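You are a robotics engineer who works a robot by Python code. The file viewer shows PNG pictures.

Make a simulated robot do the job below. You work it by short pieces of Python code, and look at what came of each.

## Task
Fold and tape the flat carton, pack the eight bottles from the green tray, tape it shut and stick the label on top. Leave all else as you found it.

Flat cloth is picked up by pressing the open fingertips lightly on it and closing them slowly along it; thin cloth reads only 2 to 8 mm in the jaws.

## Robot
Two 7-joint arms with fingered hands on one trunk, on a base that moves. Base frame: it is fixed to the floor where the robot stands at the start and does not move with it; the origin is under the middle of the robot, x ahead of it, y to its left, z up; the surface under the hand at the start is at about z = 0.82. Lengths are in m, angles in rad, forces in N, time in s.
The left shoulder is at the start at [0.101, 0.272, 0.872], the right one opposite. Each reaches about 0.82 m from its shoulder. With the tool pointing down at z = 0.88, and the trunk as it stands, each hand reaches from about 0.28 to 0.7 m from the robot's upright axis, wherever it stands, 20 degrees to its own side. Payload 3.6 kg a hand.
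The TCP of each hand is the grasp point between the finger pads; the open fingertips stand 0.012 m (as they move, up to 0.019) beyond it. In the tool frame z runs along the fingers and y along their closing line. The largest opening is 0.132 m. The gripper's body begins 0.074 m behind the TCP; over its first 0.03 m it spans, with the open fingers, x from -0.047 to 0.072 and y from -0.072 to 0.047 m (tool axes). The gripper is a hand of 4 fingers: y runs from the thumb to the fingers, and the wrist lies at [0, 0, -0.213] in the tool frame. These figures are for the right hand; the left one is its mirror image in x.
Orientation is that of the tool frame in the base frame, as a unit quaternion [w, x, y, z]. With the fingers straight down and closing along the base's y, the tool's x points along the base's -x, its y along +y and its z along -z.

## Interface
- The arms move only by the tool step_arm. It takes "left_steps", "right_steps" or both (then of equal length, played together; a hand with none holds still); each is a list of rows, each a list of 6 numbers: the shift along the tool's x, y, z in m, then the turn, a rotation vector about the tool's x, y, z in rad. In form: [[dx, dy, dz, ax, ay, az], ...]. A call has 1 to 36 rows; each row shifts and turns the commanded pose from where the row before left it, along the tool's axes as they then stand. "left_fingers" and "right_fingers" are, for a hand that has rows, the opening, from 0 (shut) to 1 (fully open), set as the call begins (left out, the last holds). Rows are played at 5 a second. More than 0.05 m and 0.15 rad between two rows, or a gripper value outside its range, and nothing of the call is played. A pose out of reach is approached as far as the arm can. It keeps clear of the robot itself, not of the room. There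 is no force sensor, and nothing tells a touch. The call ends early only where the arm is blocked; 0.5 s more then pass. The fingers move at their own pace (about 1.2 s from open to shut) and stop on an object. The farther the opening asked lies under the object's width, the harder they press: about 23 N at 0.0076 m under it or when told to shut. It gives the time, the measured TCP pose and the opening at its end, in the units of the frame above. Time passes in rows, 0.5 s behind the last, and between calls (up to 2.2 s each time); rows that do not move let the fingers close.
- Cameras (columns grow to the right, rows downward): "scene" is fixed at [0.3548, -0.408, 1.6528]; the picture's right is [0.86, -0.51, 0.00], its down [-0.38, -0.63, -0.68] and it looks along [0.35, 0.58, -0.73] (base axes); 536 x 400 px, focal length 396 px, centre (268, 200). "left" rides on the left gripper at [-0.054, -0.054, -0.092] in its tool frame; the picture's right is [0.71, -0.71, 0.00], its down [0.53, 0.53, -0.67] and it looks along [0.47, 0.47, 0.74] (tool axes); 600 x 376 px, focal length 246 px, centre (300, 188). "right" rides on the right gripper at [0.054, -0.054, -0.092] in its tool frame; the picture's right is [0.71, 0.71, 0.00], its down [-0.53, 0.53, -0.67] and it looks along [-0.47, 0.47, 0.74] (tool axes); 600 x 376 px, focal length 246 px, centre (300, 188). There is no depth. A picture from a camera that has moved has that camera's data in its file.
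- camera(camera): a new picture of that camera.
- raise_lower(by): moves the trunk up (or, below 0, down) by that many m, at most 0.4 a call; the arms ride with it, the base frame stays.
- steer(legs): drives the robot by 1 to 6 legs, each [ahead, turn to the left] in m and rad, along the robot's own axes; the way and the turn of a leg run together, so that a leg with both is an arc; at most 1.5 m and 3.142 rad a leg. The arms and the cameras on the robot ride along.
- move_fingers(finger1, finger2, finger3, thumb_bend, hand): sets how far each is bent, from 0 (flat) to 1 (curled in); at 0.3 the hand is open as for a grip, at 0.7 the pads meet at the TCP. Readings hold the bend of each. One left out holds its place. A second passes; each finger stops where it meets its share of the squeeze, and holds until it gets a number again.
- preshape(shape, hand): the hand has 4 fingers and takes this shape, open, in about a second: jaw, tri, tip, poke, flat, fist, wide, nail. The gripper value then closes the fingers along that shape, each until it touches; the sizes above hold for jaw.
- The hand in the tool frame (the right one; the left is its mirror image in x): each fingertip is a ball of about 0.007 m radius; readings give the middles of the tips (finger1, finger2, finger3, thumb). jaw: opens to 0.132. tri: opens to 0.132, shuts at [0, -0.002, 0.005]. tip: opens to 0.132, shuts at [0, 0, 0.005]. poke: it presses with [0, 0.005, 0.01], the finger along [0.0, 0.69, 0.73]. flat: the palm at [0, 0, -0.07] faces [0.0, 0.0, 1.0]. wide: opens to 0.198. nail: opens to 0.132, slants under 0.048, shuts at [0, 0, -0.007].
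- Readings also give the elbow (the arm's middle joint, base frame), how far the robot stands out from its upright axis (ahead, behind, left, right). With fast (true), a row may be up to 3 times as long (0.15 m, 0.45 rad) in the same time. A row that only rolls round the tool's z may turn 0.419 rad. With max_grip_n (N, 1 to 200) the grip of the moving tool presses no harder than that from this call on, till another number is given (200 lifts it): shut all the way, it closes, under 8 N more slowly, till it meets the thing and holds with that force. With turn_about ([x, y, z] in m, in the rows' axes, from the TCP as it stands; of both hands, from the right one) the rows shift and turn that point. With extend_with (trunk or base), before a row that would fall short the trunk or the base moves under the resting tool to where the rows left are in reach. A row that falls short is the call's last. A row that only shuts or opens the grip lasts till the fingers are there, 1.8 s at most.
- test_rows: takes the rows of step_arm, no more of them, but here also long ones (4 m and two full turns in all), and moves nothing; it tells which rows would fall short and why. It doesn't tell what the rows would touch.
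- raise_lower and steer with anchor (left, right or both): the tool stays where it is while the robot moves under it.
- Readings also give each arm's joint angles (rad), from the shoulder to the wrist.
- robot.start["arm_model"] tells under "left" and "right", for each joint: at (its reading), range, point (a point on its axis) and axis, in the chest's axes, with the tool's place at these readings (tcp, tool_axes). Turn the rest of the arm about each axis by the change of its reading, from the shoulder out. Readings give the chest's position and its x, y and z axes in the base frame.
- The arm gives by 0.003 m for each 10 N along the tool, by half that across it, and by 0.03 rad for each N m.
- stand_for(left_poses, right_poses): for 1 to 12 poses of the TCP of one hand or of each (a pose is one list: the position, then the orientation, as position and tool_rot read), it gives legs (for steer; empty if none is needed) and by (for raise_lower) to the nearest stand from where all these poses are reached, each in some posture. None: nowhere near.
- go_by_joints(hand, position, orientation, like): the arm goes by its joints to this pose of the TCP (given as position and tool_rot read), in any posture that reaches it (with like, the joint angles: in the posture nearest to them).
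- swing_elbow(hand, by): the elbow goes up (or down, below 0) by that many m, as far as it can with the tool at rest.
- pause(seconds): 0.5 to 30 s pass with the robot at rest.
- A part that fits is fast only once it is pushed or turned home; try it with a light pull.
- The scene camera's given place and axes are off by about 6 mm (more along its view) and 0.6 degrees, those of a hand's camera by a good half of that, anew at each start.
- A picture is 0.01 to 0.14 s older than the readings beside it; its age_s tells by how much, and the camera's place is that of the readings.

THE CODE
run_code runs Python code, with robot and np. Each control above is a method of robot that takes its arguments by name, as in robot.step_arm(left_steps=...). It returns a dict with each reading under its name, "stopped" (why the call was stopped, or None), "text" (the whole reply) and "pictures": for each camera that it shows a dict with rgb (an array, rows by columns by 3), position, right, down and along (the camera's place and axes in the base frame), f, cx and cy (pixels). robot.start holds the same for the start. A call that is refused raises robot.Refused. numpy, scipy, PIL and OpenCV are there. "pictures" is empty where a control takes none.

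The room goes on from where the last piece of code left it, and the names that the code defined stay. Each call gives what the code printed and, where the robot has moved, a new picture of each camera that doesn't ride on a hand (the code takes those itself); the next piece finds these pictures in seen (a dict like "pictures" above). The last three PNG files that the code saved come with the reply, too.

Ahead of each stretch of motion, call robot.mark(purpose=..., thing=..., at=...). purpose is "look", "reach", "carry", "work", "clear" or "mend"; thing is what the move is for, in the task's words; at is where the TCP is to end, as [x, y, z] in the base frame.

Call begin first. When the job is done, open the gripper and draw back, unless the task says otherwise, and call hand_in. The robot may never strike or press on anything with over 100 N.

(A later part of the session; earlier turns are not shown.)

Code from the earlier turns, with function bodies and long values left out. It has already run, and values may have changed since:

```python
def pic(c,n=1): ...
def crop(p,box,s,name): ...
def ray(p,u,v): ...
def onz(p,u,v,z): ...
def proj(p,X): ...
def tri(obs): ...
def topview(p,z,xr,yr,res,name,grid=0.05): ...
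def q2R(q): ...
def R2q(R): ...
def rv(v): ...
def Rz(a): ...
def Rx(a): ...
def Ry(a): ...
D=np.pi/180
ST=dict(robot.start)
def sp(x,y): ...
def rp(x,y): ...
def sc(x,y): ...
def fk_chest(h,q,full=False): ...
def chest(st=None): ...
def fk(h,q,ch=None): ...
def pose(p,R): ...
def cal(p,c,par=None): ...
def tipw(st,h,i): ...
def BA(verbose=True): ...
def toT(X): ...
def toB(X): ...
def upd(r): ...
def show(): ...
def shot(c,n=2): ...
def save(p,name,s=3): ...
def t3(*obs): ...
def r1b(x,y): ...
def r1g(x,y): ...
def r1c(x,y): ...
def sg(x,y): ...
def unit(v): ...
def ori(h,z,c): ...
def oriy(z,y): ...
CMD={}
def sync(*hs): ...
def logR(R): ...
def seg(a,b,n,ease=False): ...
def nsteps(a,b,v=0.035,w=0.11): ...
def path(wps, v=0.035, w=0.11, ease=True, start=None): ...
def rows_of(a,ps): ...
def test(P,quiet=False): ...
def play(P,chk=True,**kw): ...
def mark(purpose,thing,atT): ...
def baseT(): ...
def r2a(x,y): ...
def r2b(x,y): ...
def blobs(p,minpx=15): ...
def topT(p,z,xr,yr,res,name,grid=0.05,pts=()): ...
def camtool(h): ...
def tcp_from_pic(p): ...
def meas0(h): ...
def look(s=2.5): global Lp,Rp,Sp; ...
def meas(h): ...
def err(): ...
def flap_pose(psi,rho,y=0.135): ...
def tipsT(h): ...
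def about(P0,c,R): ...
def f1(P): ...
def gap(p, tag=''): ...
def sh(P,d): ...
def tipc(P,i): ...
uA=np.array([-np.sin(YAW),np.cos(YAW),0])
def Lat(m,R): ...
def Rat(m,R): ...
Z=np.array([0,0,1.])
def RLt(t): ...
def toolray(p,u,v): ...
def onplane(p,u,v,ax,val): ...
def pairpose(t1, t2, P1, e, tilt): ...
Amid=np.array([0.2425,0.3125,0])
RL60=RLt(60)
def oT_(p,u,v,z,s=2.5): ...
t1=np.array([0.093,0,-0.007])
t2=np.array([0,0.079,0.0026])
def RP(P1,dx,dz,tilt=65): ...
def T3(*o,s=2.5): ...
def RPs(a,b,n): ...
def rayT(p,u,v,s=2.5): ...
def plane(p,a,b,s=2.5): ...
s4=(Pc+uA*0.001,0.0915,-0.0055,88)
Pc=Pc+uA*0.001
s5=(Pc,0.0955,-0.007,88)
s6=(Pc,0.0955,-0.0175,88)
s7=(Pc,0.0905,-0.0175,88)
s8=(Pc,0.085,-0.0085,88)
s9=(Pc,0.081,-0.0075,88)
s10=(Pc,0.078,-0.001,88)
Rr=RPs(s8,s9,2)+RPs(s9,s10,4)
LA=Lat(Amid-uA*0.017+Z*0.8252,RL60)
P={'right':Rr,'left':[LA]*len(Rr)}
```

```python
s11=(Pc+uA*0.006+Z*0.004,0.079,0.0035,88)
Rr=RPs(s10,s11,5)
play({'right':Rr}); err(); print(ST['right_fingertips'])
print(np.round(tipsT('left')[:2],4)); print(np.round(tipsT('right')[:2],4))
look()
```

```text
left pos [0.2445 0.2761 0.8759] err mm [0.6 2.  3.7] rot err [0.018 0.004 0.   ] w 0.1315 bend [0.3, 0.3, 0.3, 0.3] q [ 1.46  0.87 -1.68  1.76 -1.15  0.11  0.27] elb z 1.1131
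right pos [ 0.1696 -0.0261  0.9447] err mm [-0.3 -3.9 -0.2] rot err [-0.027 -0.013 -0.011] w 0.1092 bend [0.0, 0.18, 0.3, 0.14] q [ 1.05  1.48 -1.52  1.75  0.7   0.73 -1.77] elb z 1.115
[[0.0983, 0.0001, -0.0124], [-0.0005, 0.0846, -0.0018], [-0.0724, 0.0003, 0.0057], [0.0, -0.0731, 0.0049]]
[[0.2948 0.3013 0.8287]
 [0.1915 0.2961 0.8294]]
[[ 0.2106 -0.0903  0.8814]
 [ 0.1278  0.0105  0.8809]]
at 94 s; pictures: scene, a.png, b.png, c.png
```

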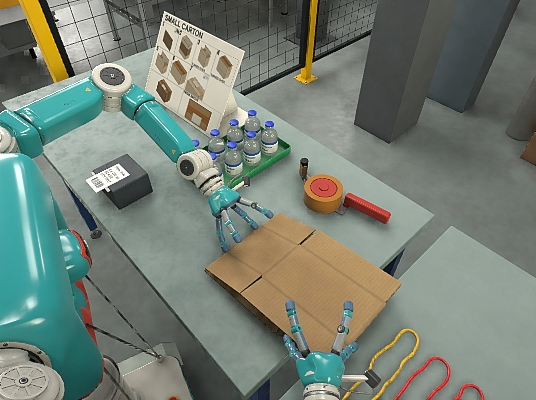

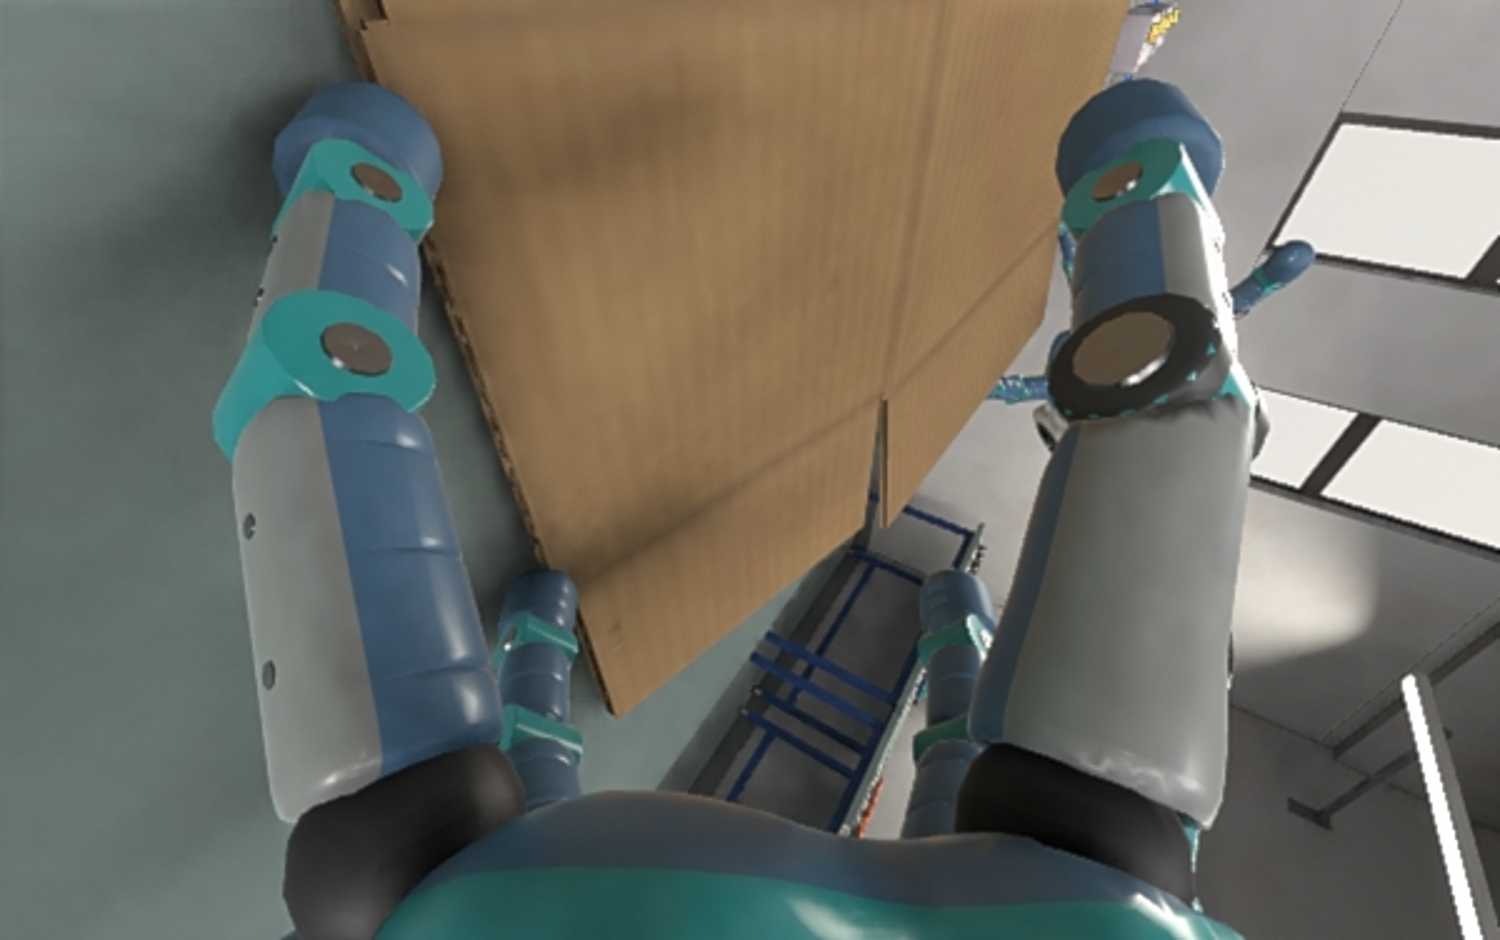

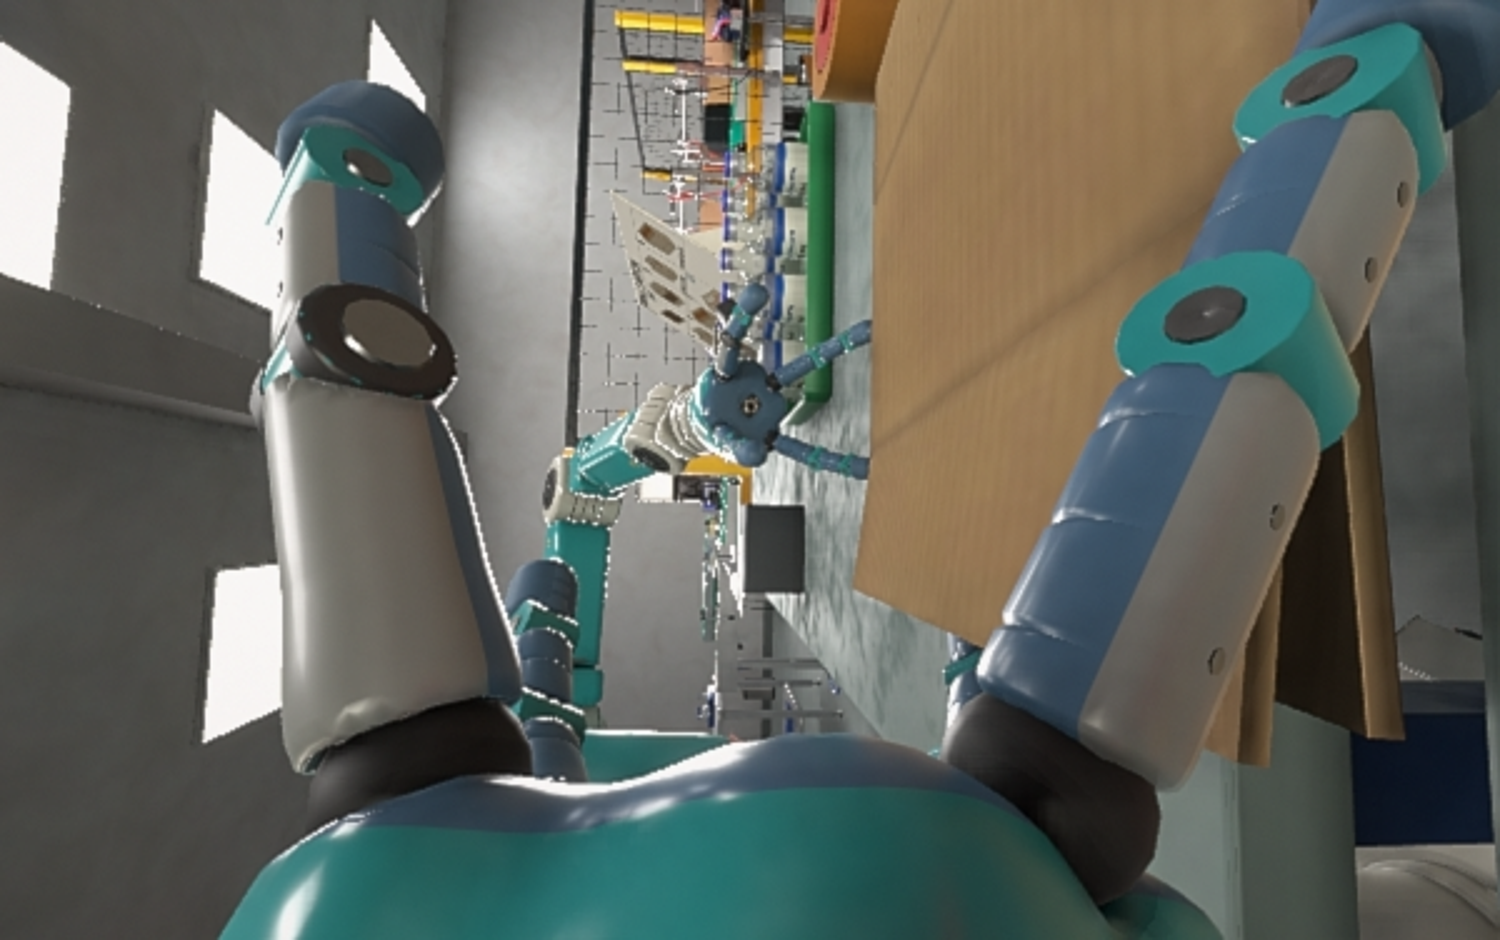

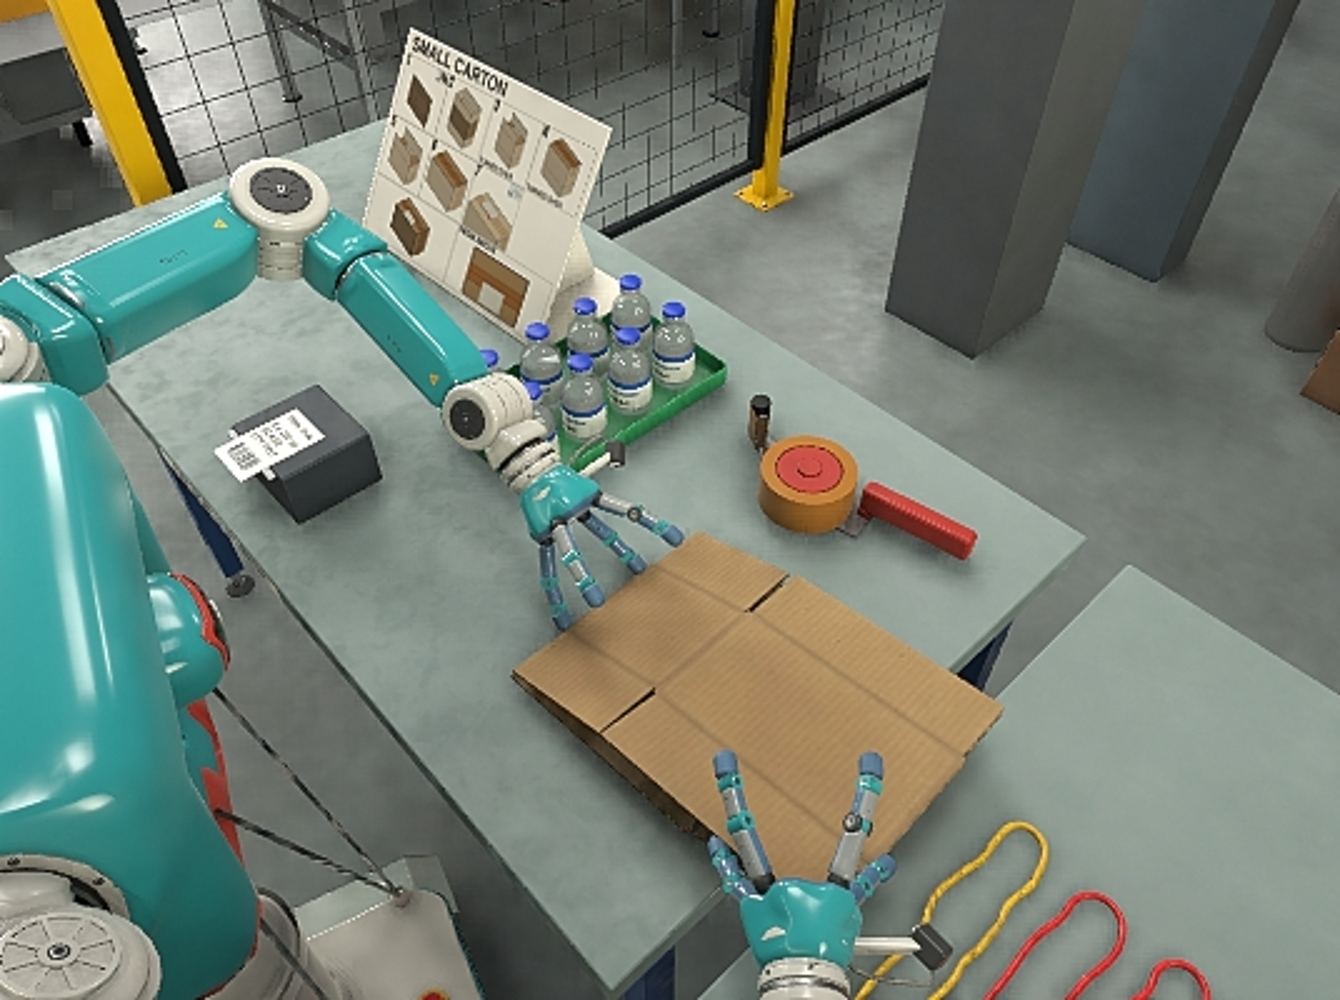

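```python
Lw_,Ww_=0.244,0.135
def Cpos(al,th): return np.array([Lw_*np.cos(al*D)+Ww_*np.cos((al+th)*D),Lw_*np.sin(al*D)+Ww_*np.sin((al+th)*D)])
C0=Cpos(4.7,11.6); Pc0=s11[0].copy()
def Pcmd(al,th,rel): 
    c=Cpos(al,th); return Pc0+uA*(C0[0]-c[0]-rel)+Z*(c[1]-C0[1])
keys=[(4.7,11.6,0,0.079,0.0035),(3.2,17,0.0,0.0795,0.006),(2.0,25,0.002,0.080,0.0075),(1.5,35,0.005,0.081,0.0075),(1.5,45,0.007,0.082,0.0065)]
Rr=[]
for a,b in zip(keys[:-1],keys[1:]):
    for s in (1/3,2/3,1):
        k=np.array(a)+(np.array(b)-np.array(a))*s; Rr.append(RP(Pcmd(*k[:3]),k[3],k[4],88))
mark('work','flat carton',Rr[-1][0])
play({'right':Rr}); err(); print(ST['right_fingertips'])
print(np.round(tipsT('left')[:2],4)); print(np.round(tipsT('right')[:2],4))
look()
```

```text
left pos [0.2439 0.2741 0.8758] err mm [-0.  -0.1  3.5] rot err [ 0.01   0.003 -0.002] w 0.1311 bend [0.3, 0.3, 0.3, 0.3] q [ 1.45  0.86 -1.67  1.76 -1.15  0.11  0.27] elb z 1.108
right pos [0.1672 0.0041 0.9926] err mm [ 0.1  0.1 -0.5] rot err [ 0.002  0.005 -0.004] w 0.1025 bend [0.11, 0.23, 0.3, 0.17] q [ 1.13  1.53 -1.49  1.88  0.69  0.65 -1.64] elb z 1.1377
[[0.0923, 0.0005, -0.0077], [-0.0007, 0.0814, -0.0028], [-0.0724, 0.0003, 0.0057], [-0.0006, -0.0718, 0.0046]]
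[[0.2944 0.2986 0.8301]
 [0.1923 0.2941 0.8292]]
[[ 0.2086 -0.0485  0.9286]
 [ 0.1227  0.0399  0.9345]]
at 97 s; pictures: scene, a.png, b.png, c.png
```

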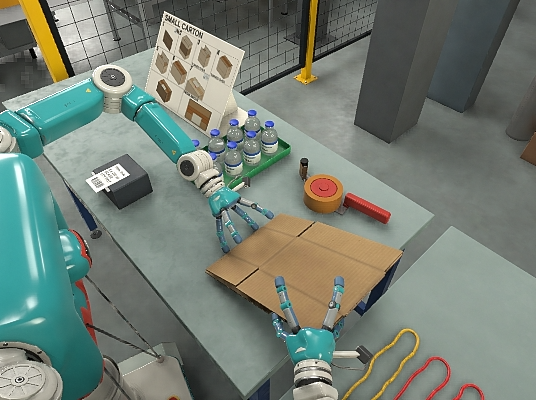

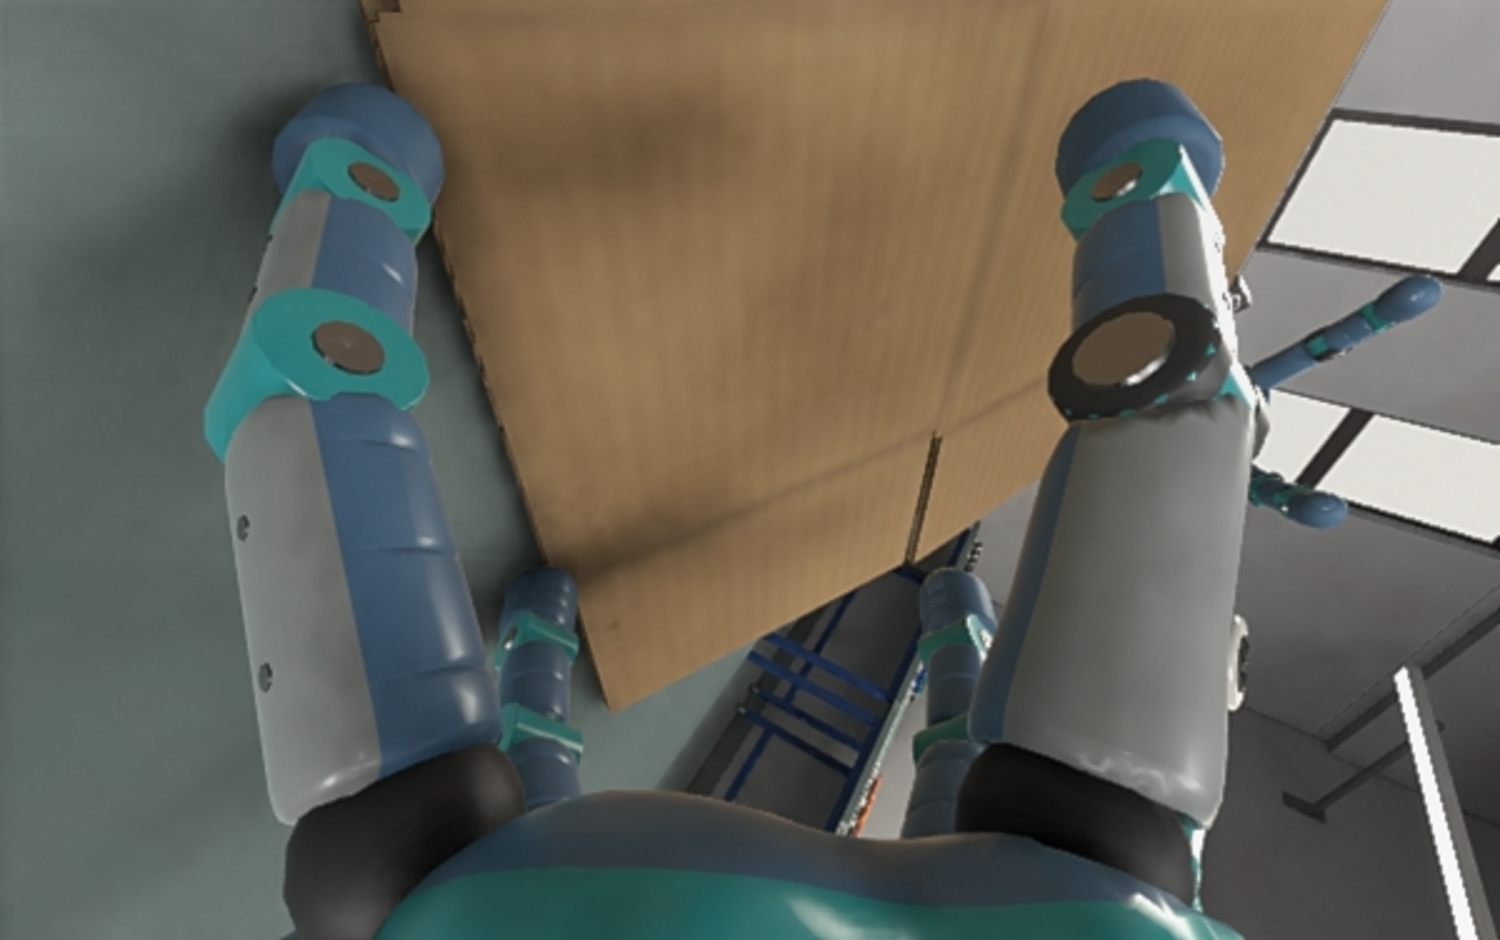

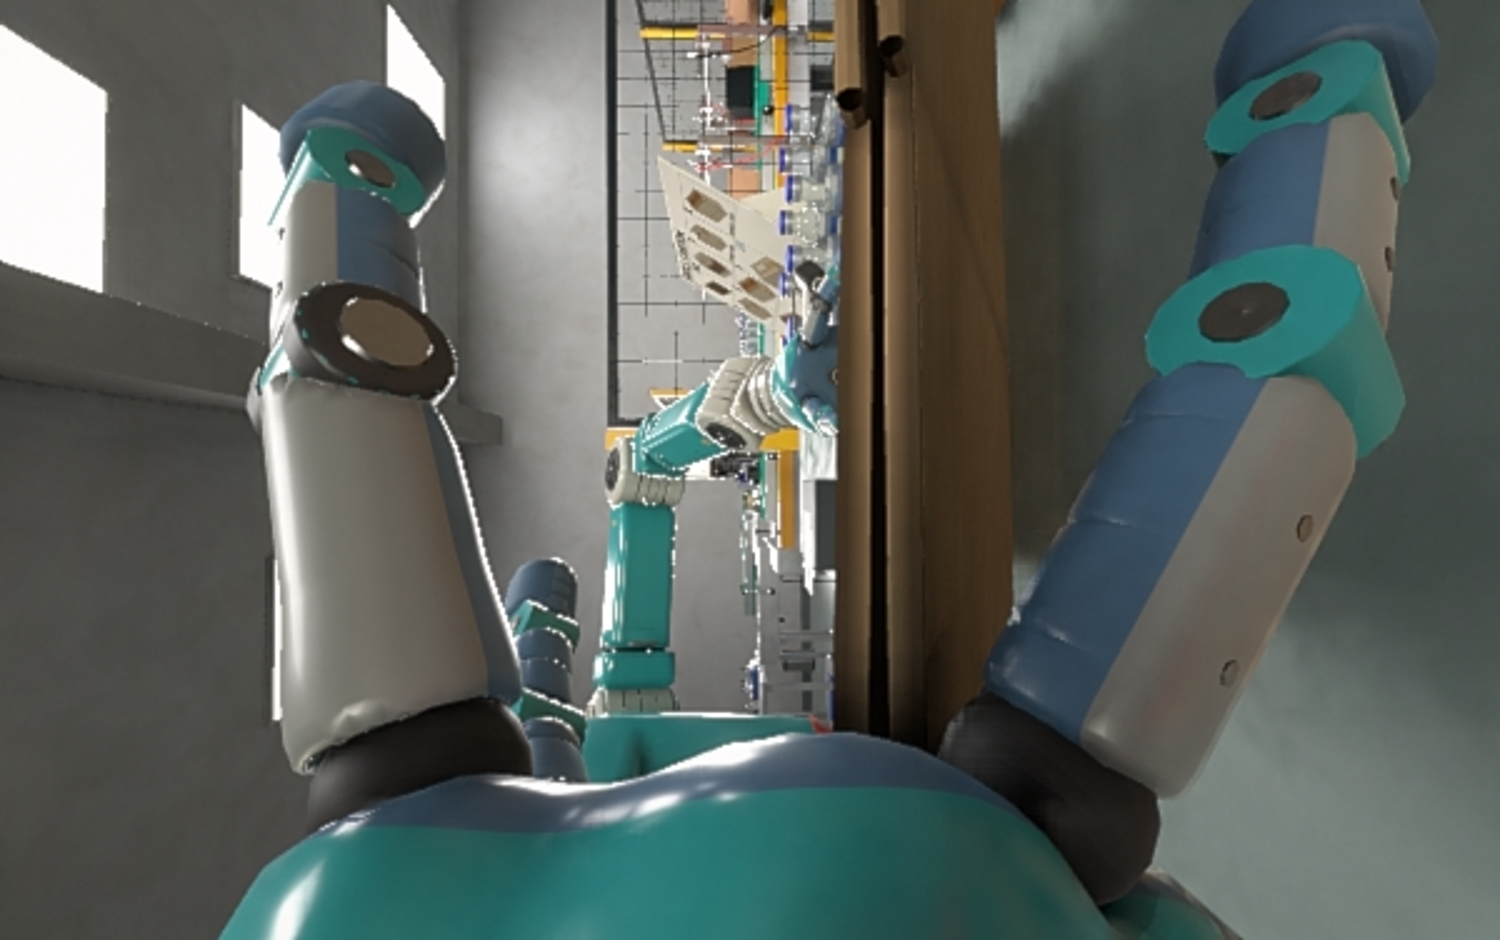

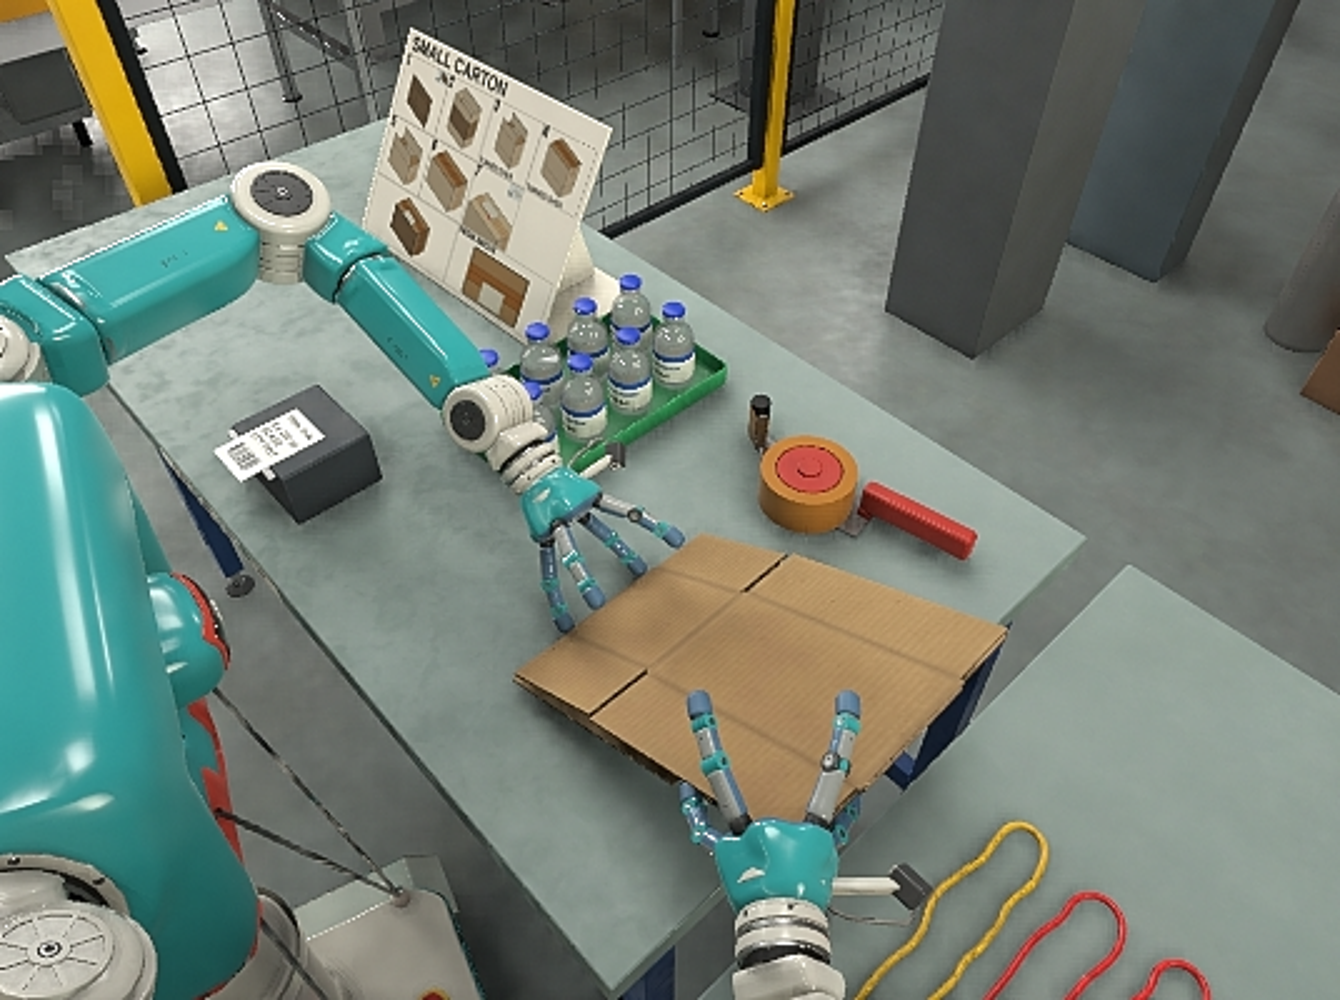

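```python
print('slot in',T3((Sp,646,671),(Lp,938,433)))
print('BC corner',T3((Sp,592,716),(Lp,914,563)))
print('C notch near',T3((Sp,862,790),(Rp,848,95)))
print('A corner',oT_(Sp,515,678,0.826),oT_(Lp,613,710,0.826))
crop(Sp,(195,245,365,385),8,'a.png'); crop(Rp,(300,0,480,320),4,'b.png'); crop(Sp,(300,220,420,350),8,'c.png')
```

```text
slot in (array([0.1876, 0.1672, 0.8905]), [[0.3, -0.0], [-0.3, 0.7]])
BC corner (array([0.1197, 0.1634, 0.8944]), [[-0.3, -0.0], [0.2, -0.6]])
C notch near (array([ 0.194 , -0.0607,  0.9847]), [[-0.1, 0.0], [-0.2, -0.9]])
A corner [0.1152 0.2801 0.826 ] [0.1131 0.2799 0.826 ]
at 97 s; pictures: a.png, b.png, c.png
```

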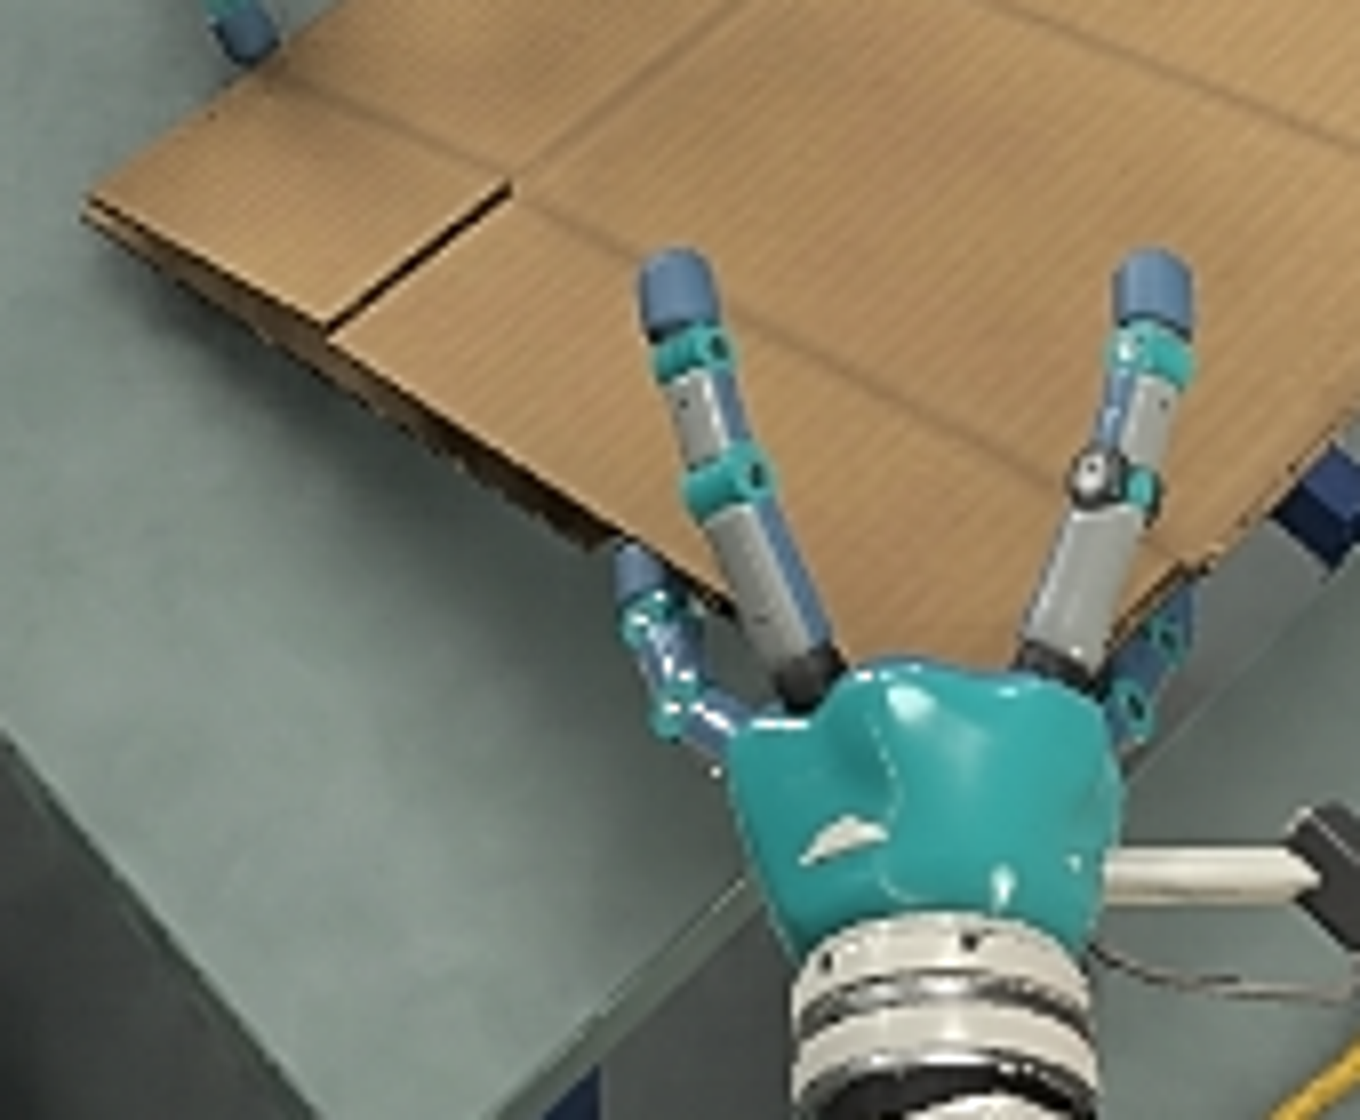

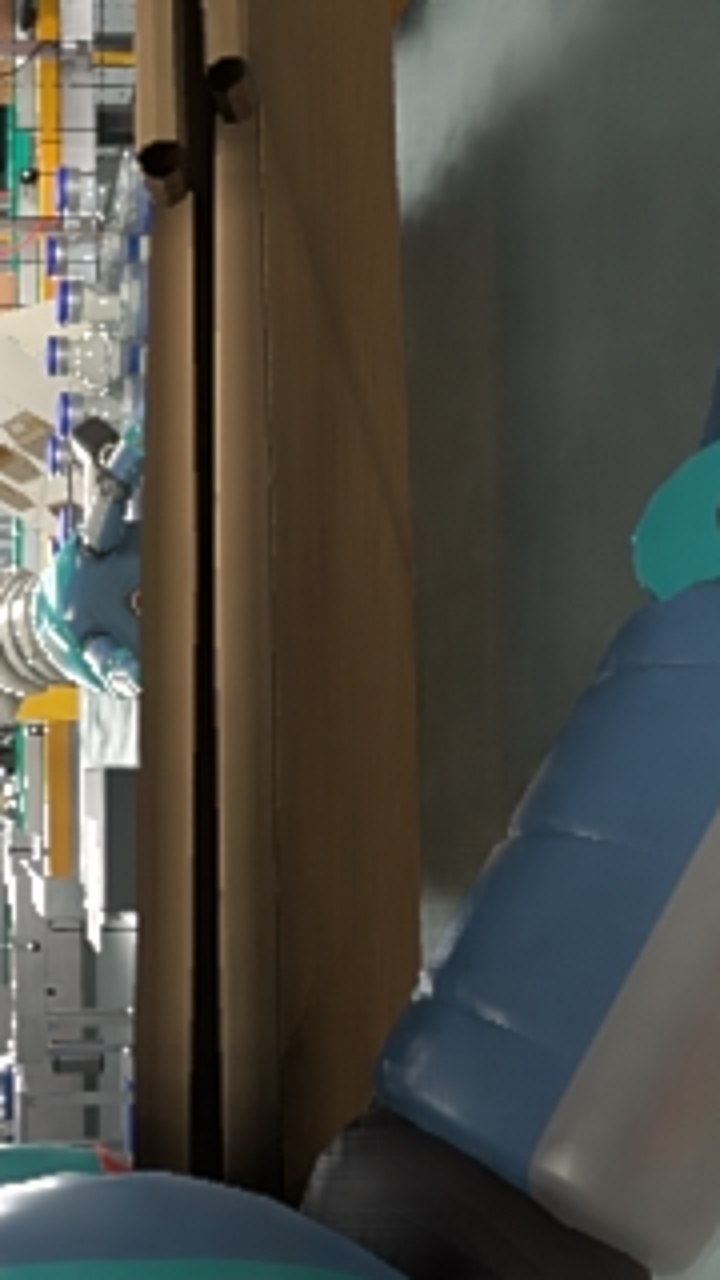

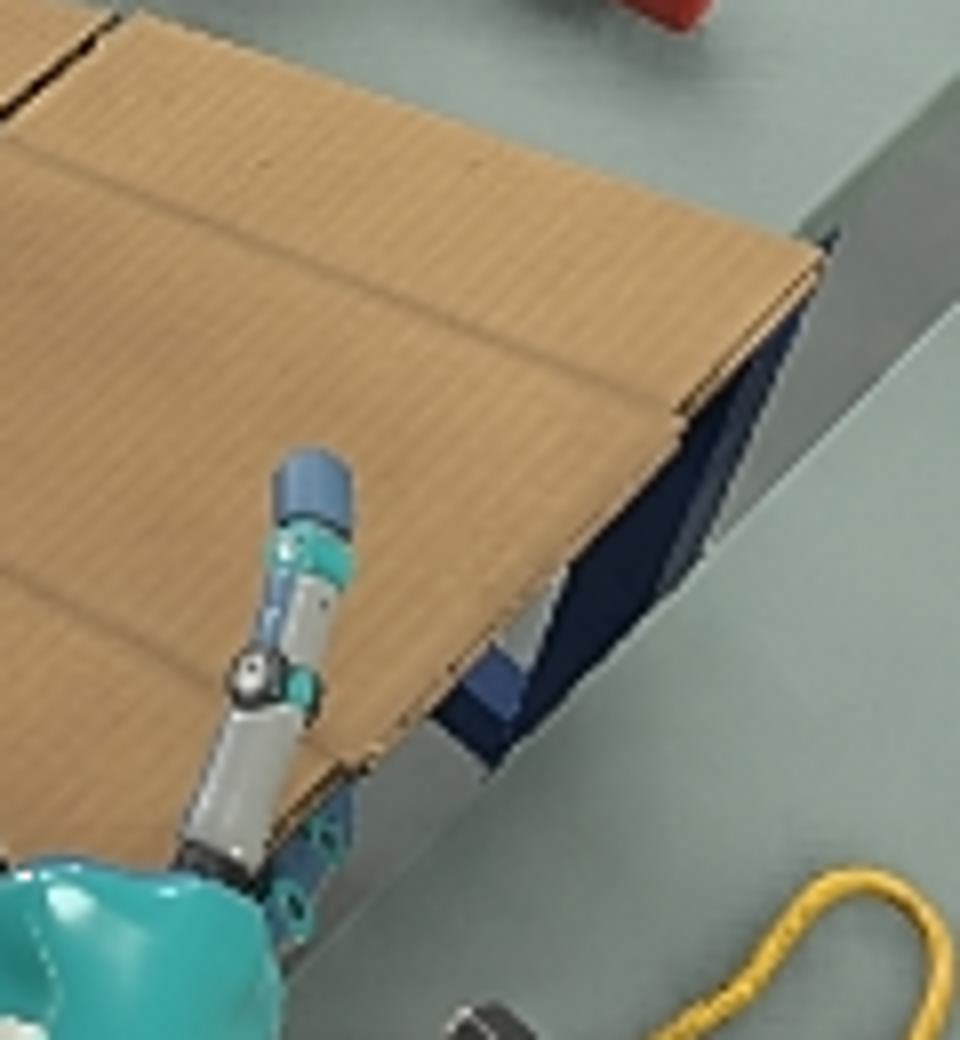

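```python
Acor=oT_(Sp,195+86/8,245+214/8,0.8225,1); print(Acor)
o,d=rayT(Sp,195+595/8,245+548/8,1)
for t in np.linspace(0.7,0.9,2001):
    X=o+d*t/np.linalg.norm(d)
    if abs(np.linalg.norm(X-Acor)-0.239)<0.0002: print(X,np.arcsin((X[2]-Acor[2])/0.239)/D)
for x in (0.119,0.121,0.123,0.125): 
    X=o+d*(x-o[0])/d[0]; print(x,X,np.linalg.norm(X-Acor),np.arctan2(X[2]-Acor[2],Acor[1]-X[1])/D)
p,R=meas('right'); print(R,[np.round(R.T@(np.array(c)-p),4) for c in [(0.127,-0.061,0.987),(0.194,-0.0607,0.9847)]])
# D fold seen from the right camera
n_,c_=plane(Rp,(997,20),(1013,600)); print(n_,c_)
for al in (18,20,22,24,26): print(al,n_@np.array([0.2,0.285-0.244*np.cos(al*D)-0.003*np.sin(al*D),0.823+0.244*np.sin(al*D)-0.003])-c_)
```

```text
[0.1149 0.2813 0.8225]
[0.1217 0.0609 0.9151] 22.786777743929544
[0.1217 0.0609 0.915 ] 22.763634879910118
[0.1218 0.0609 0.9149] 22.74049593771962
[0.1218 0.061  0.9148] 22.717360911593076
[0.1218 0.061  0.9147] 22.694229795772774
[0.1219 0.061  0.9146] 22.67110258450851
0.119 [0.119  0.058  0.9227] 0.24474683928671162 24.1731284497569
0.121 [0.121  0.0601 0.9171] 0.24060194482784844 23.148257441422444
0.123 [0.123  0.0622 0.9114] 0.23655511705071552 22.08741499371251
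0.125 [0.125  0.0643 0.9057] 0.23261147431852858 20.989440163008513
[[ 0.5085 -0.5183  0.6876]
 [-0.5125  0.4595  0.7254]
 [-0.692  -0.7212 -0.032 ]] [array([ 0.0169, -0.005 , -0.0747]), array([ 0.0524, -0.0379, -0.0284])]
[-0.0063  0.4211  0.907 ] 0.853860658045432
18 -0.021107378026514523
20 -0.012677674834139951
22 -0.004222022095885625
24 0.00424927827788002
26 0.012725905312555463
at 97 s; pictures: none, as the robot has not moved
```

```python
P0=CMD['right']; hk=tipsT('right')[1]; cor=np.array([0.127,-0.061,0.984])
Pa=sh(about(P0,hk,Rz(15*D)),[0.001,0.006,0])
def tc(P,X): return np.round(P[1].T@(np.asarray(X)-P[0]),4)
print(tc(P0,cor),tc(Pa,cor))
# final: axis 30 deg down along the carton, X arrangement, camera on the far side
Rf=Rz(3*D)@ori('right',[0,np.cos(30*D),-np.sin(30*D)],[1,0,0])
lat=Rf@np.array([1,-1,0])/2**.5; dn=Rf@np.array([1,1,0])/2**.5; print(lat,dn)
Pf=(cor+Rf[:,2]*0.073+lat*0.012-dn*0.008,Rf); print(Pf[0],tc(Pf,cor),'wrist',Pf[0]-0.213*Rf[:,2])
def around(a,b,c,n,lead=None):
    # blend a->b keeping point c fixed as well as possible (linear in the tool frame)
    w=logR(b[1]@a[1].T); ca=a[1].T@(c-a[0]); cb=b[1].T@(c-b[0]); o=[]
    for s in np.linspace(0,1,n+1)[1:]:
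        R=rv(w*s)@a[1]; o.append((c-R@(ca+(cb-ca)*s),R))
    return o
Pa=(cor-Pa[1]@np.array([*tc(Pa,cor)[:2],-0.0715]),Pa[1]); print('hook moves',Pa[0]+Pa[1]@t2-(P0[0]+P0[1]@t2),tc(Pa,cor))
Pb=about(Pa,cor,Rz(8*D))
Rr=around(P0,Pa,cor,4)+around(Pa,Pb,cor,2)+around(Pb,Pf,cor,7)
test({'right':Rr})
for P_ in Rr: print(np.round(P_[0]+P_[1]@t2,3),np.round(P_[0]+P_[1]@t1,3),tc(P_,cor))
```

```text
[ 0.019  -0.0024 -0.0745] [ 0.0059  0.011  -0.0965]
[0.9986 0.0523 0.    ] [ 0.0262 -0.4993 -0.866 ]
[0.1355 0.0068 0.9544] [-0.0028  0.0141 -0.073 ] wrist [ 0.1451 -0.1775  1.0609]
hook moves [-0.0116 -0.0147  0.0008] [ 0.0059  0.011  -0.0715]
13 rows; every row is in reach
right fingertips at the last pose, as now bent (base frame): [[0.657, -0.158, 0.902], [0.538, -0.18, 0.907], [0.527, -0.121, 0.997], [0.627, -0.096, 0.996]]
[0.124 0.038 0.936] [ 0.212 -0.047  0.929] [ 0.0157  0.0009 -0.0737]
[0.121 0.035 0.936] [ 0.214 -0.045  0.93 ] [ 0.0124  0.0043 -0.073 ]
[0.119 0.031 0.936] [ 0.217 -0.042  0.93 ] [ 0.0092  0.0076 -0.0722]
[0.116 0.027 0.937] [ 0.219 -0.039  0.93 ] [ 0.0059  0.011  -0.0715]
[0.11  0.026 0.937] [ 0.217 -0.033  0.93 ] [ 0.0059  0.011  -0.0715]
[0.104 0.025 0.937] [ 0.215 -0.027  0.93 ] [ 0.0059  0.011  -0.0715]
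[0.1   0.02  0.931] [ 0.214 -0.026  0.926] [ 0.0047  0.0114 -0.0717]
[0.096 0.014 0.925] [ 0.212 -0.025  0.922] [ 0.0034  0.0119 -0.0719]
[0.092 0.008 0.92 ] [ 0.21  -0.025  0.917] [ 0.0022  0.0123 -0.0721]
[0.089 0.001 0.915] [ 0.209 -0.026  0.913] [ 0.0009  0.0128 -0.0724]
[ 0.086 -0.006  0.911] [ 0.207 -0.026  0.909] [-0.0003  0.0132 -0.0726]
[ 0.083 -0.014  0.908] [ 0.205 -0.027  0.905] [-0.0016  0.0137 -0.0728]
[ 0.081 -0.022  0.905] [ 0.203 -0.029  0.901] [-0.0028  0.0141 -0.073 ]
at 97 s; pictures: scene
```

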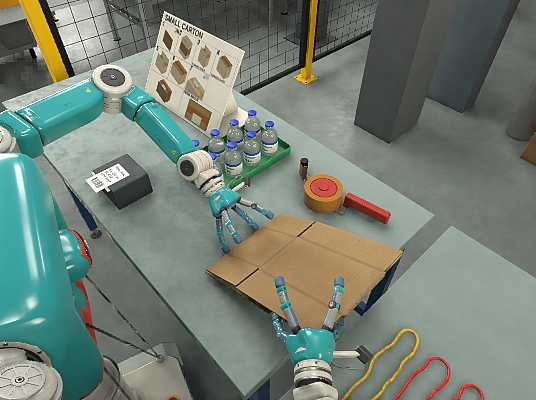

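```python
Pf=(cor+Rf[:,2]*0.071+lat*0.012-dn*0.008,Rf)
Rr=around(P0,Pa,cor,4)+around(Pa,Pb,cor,2)+around(Pb,Pf,cor,7)
mark('mend','flat carton',Pf[0])
play({'right':Rr}); err(); print(ST['right_fingertips'])
look()
```

```text
left pos [0.2442 0.2732 0.8759] err mm [ 0.3 -0.9  3.7] rot err [0.005 0.002 0.006] w 0.1316 bend [0.3, 0.3, 0.3, 0.3] q [ 1.46  0.86 -1.69  1.77 -1.15  0.09  0.28] elb z 1.1104
right pos [0.1366 0.0048 0.9548] err mm [ 1.  -0.2 -0.7] rot err [ 0.     0.    -0.007] w 0.1025 bend [0.11, 0.27, 0.3, 0.19] q [ 1.55  1.24 -1.81  1.35 -0.16  1.36 -1.13] elb z 1.1681
[[0.0923, 0.0005, -0.0077], [0.0005, 0.0763, -0.0019], [-0.0724, 0.0003, 0.0057], [-0.0006, -0.0718, 0.0046]]
at 100 s; pictures: scene, a.png, b.png, c.png
```

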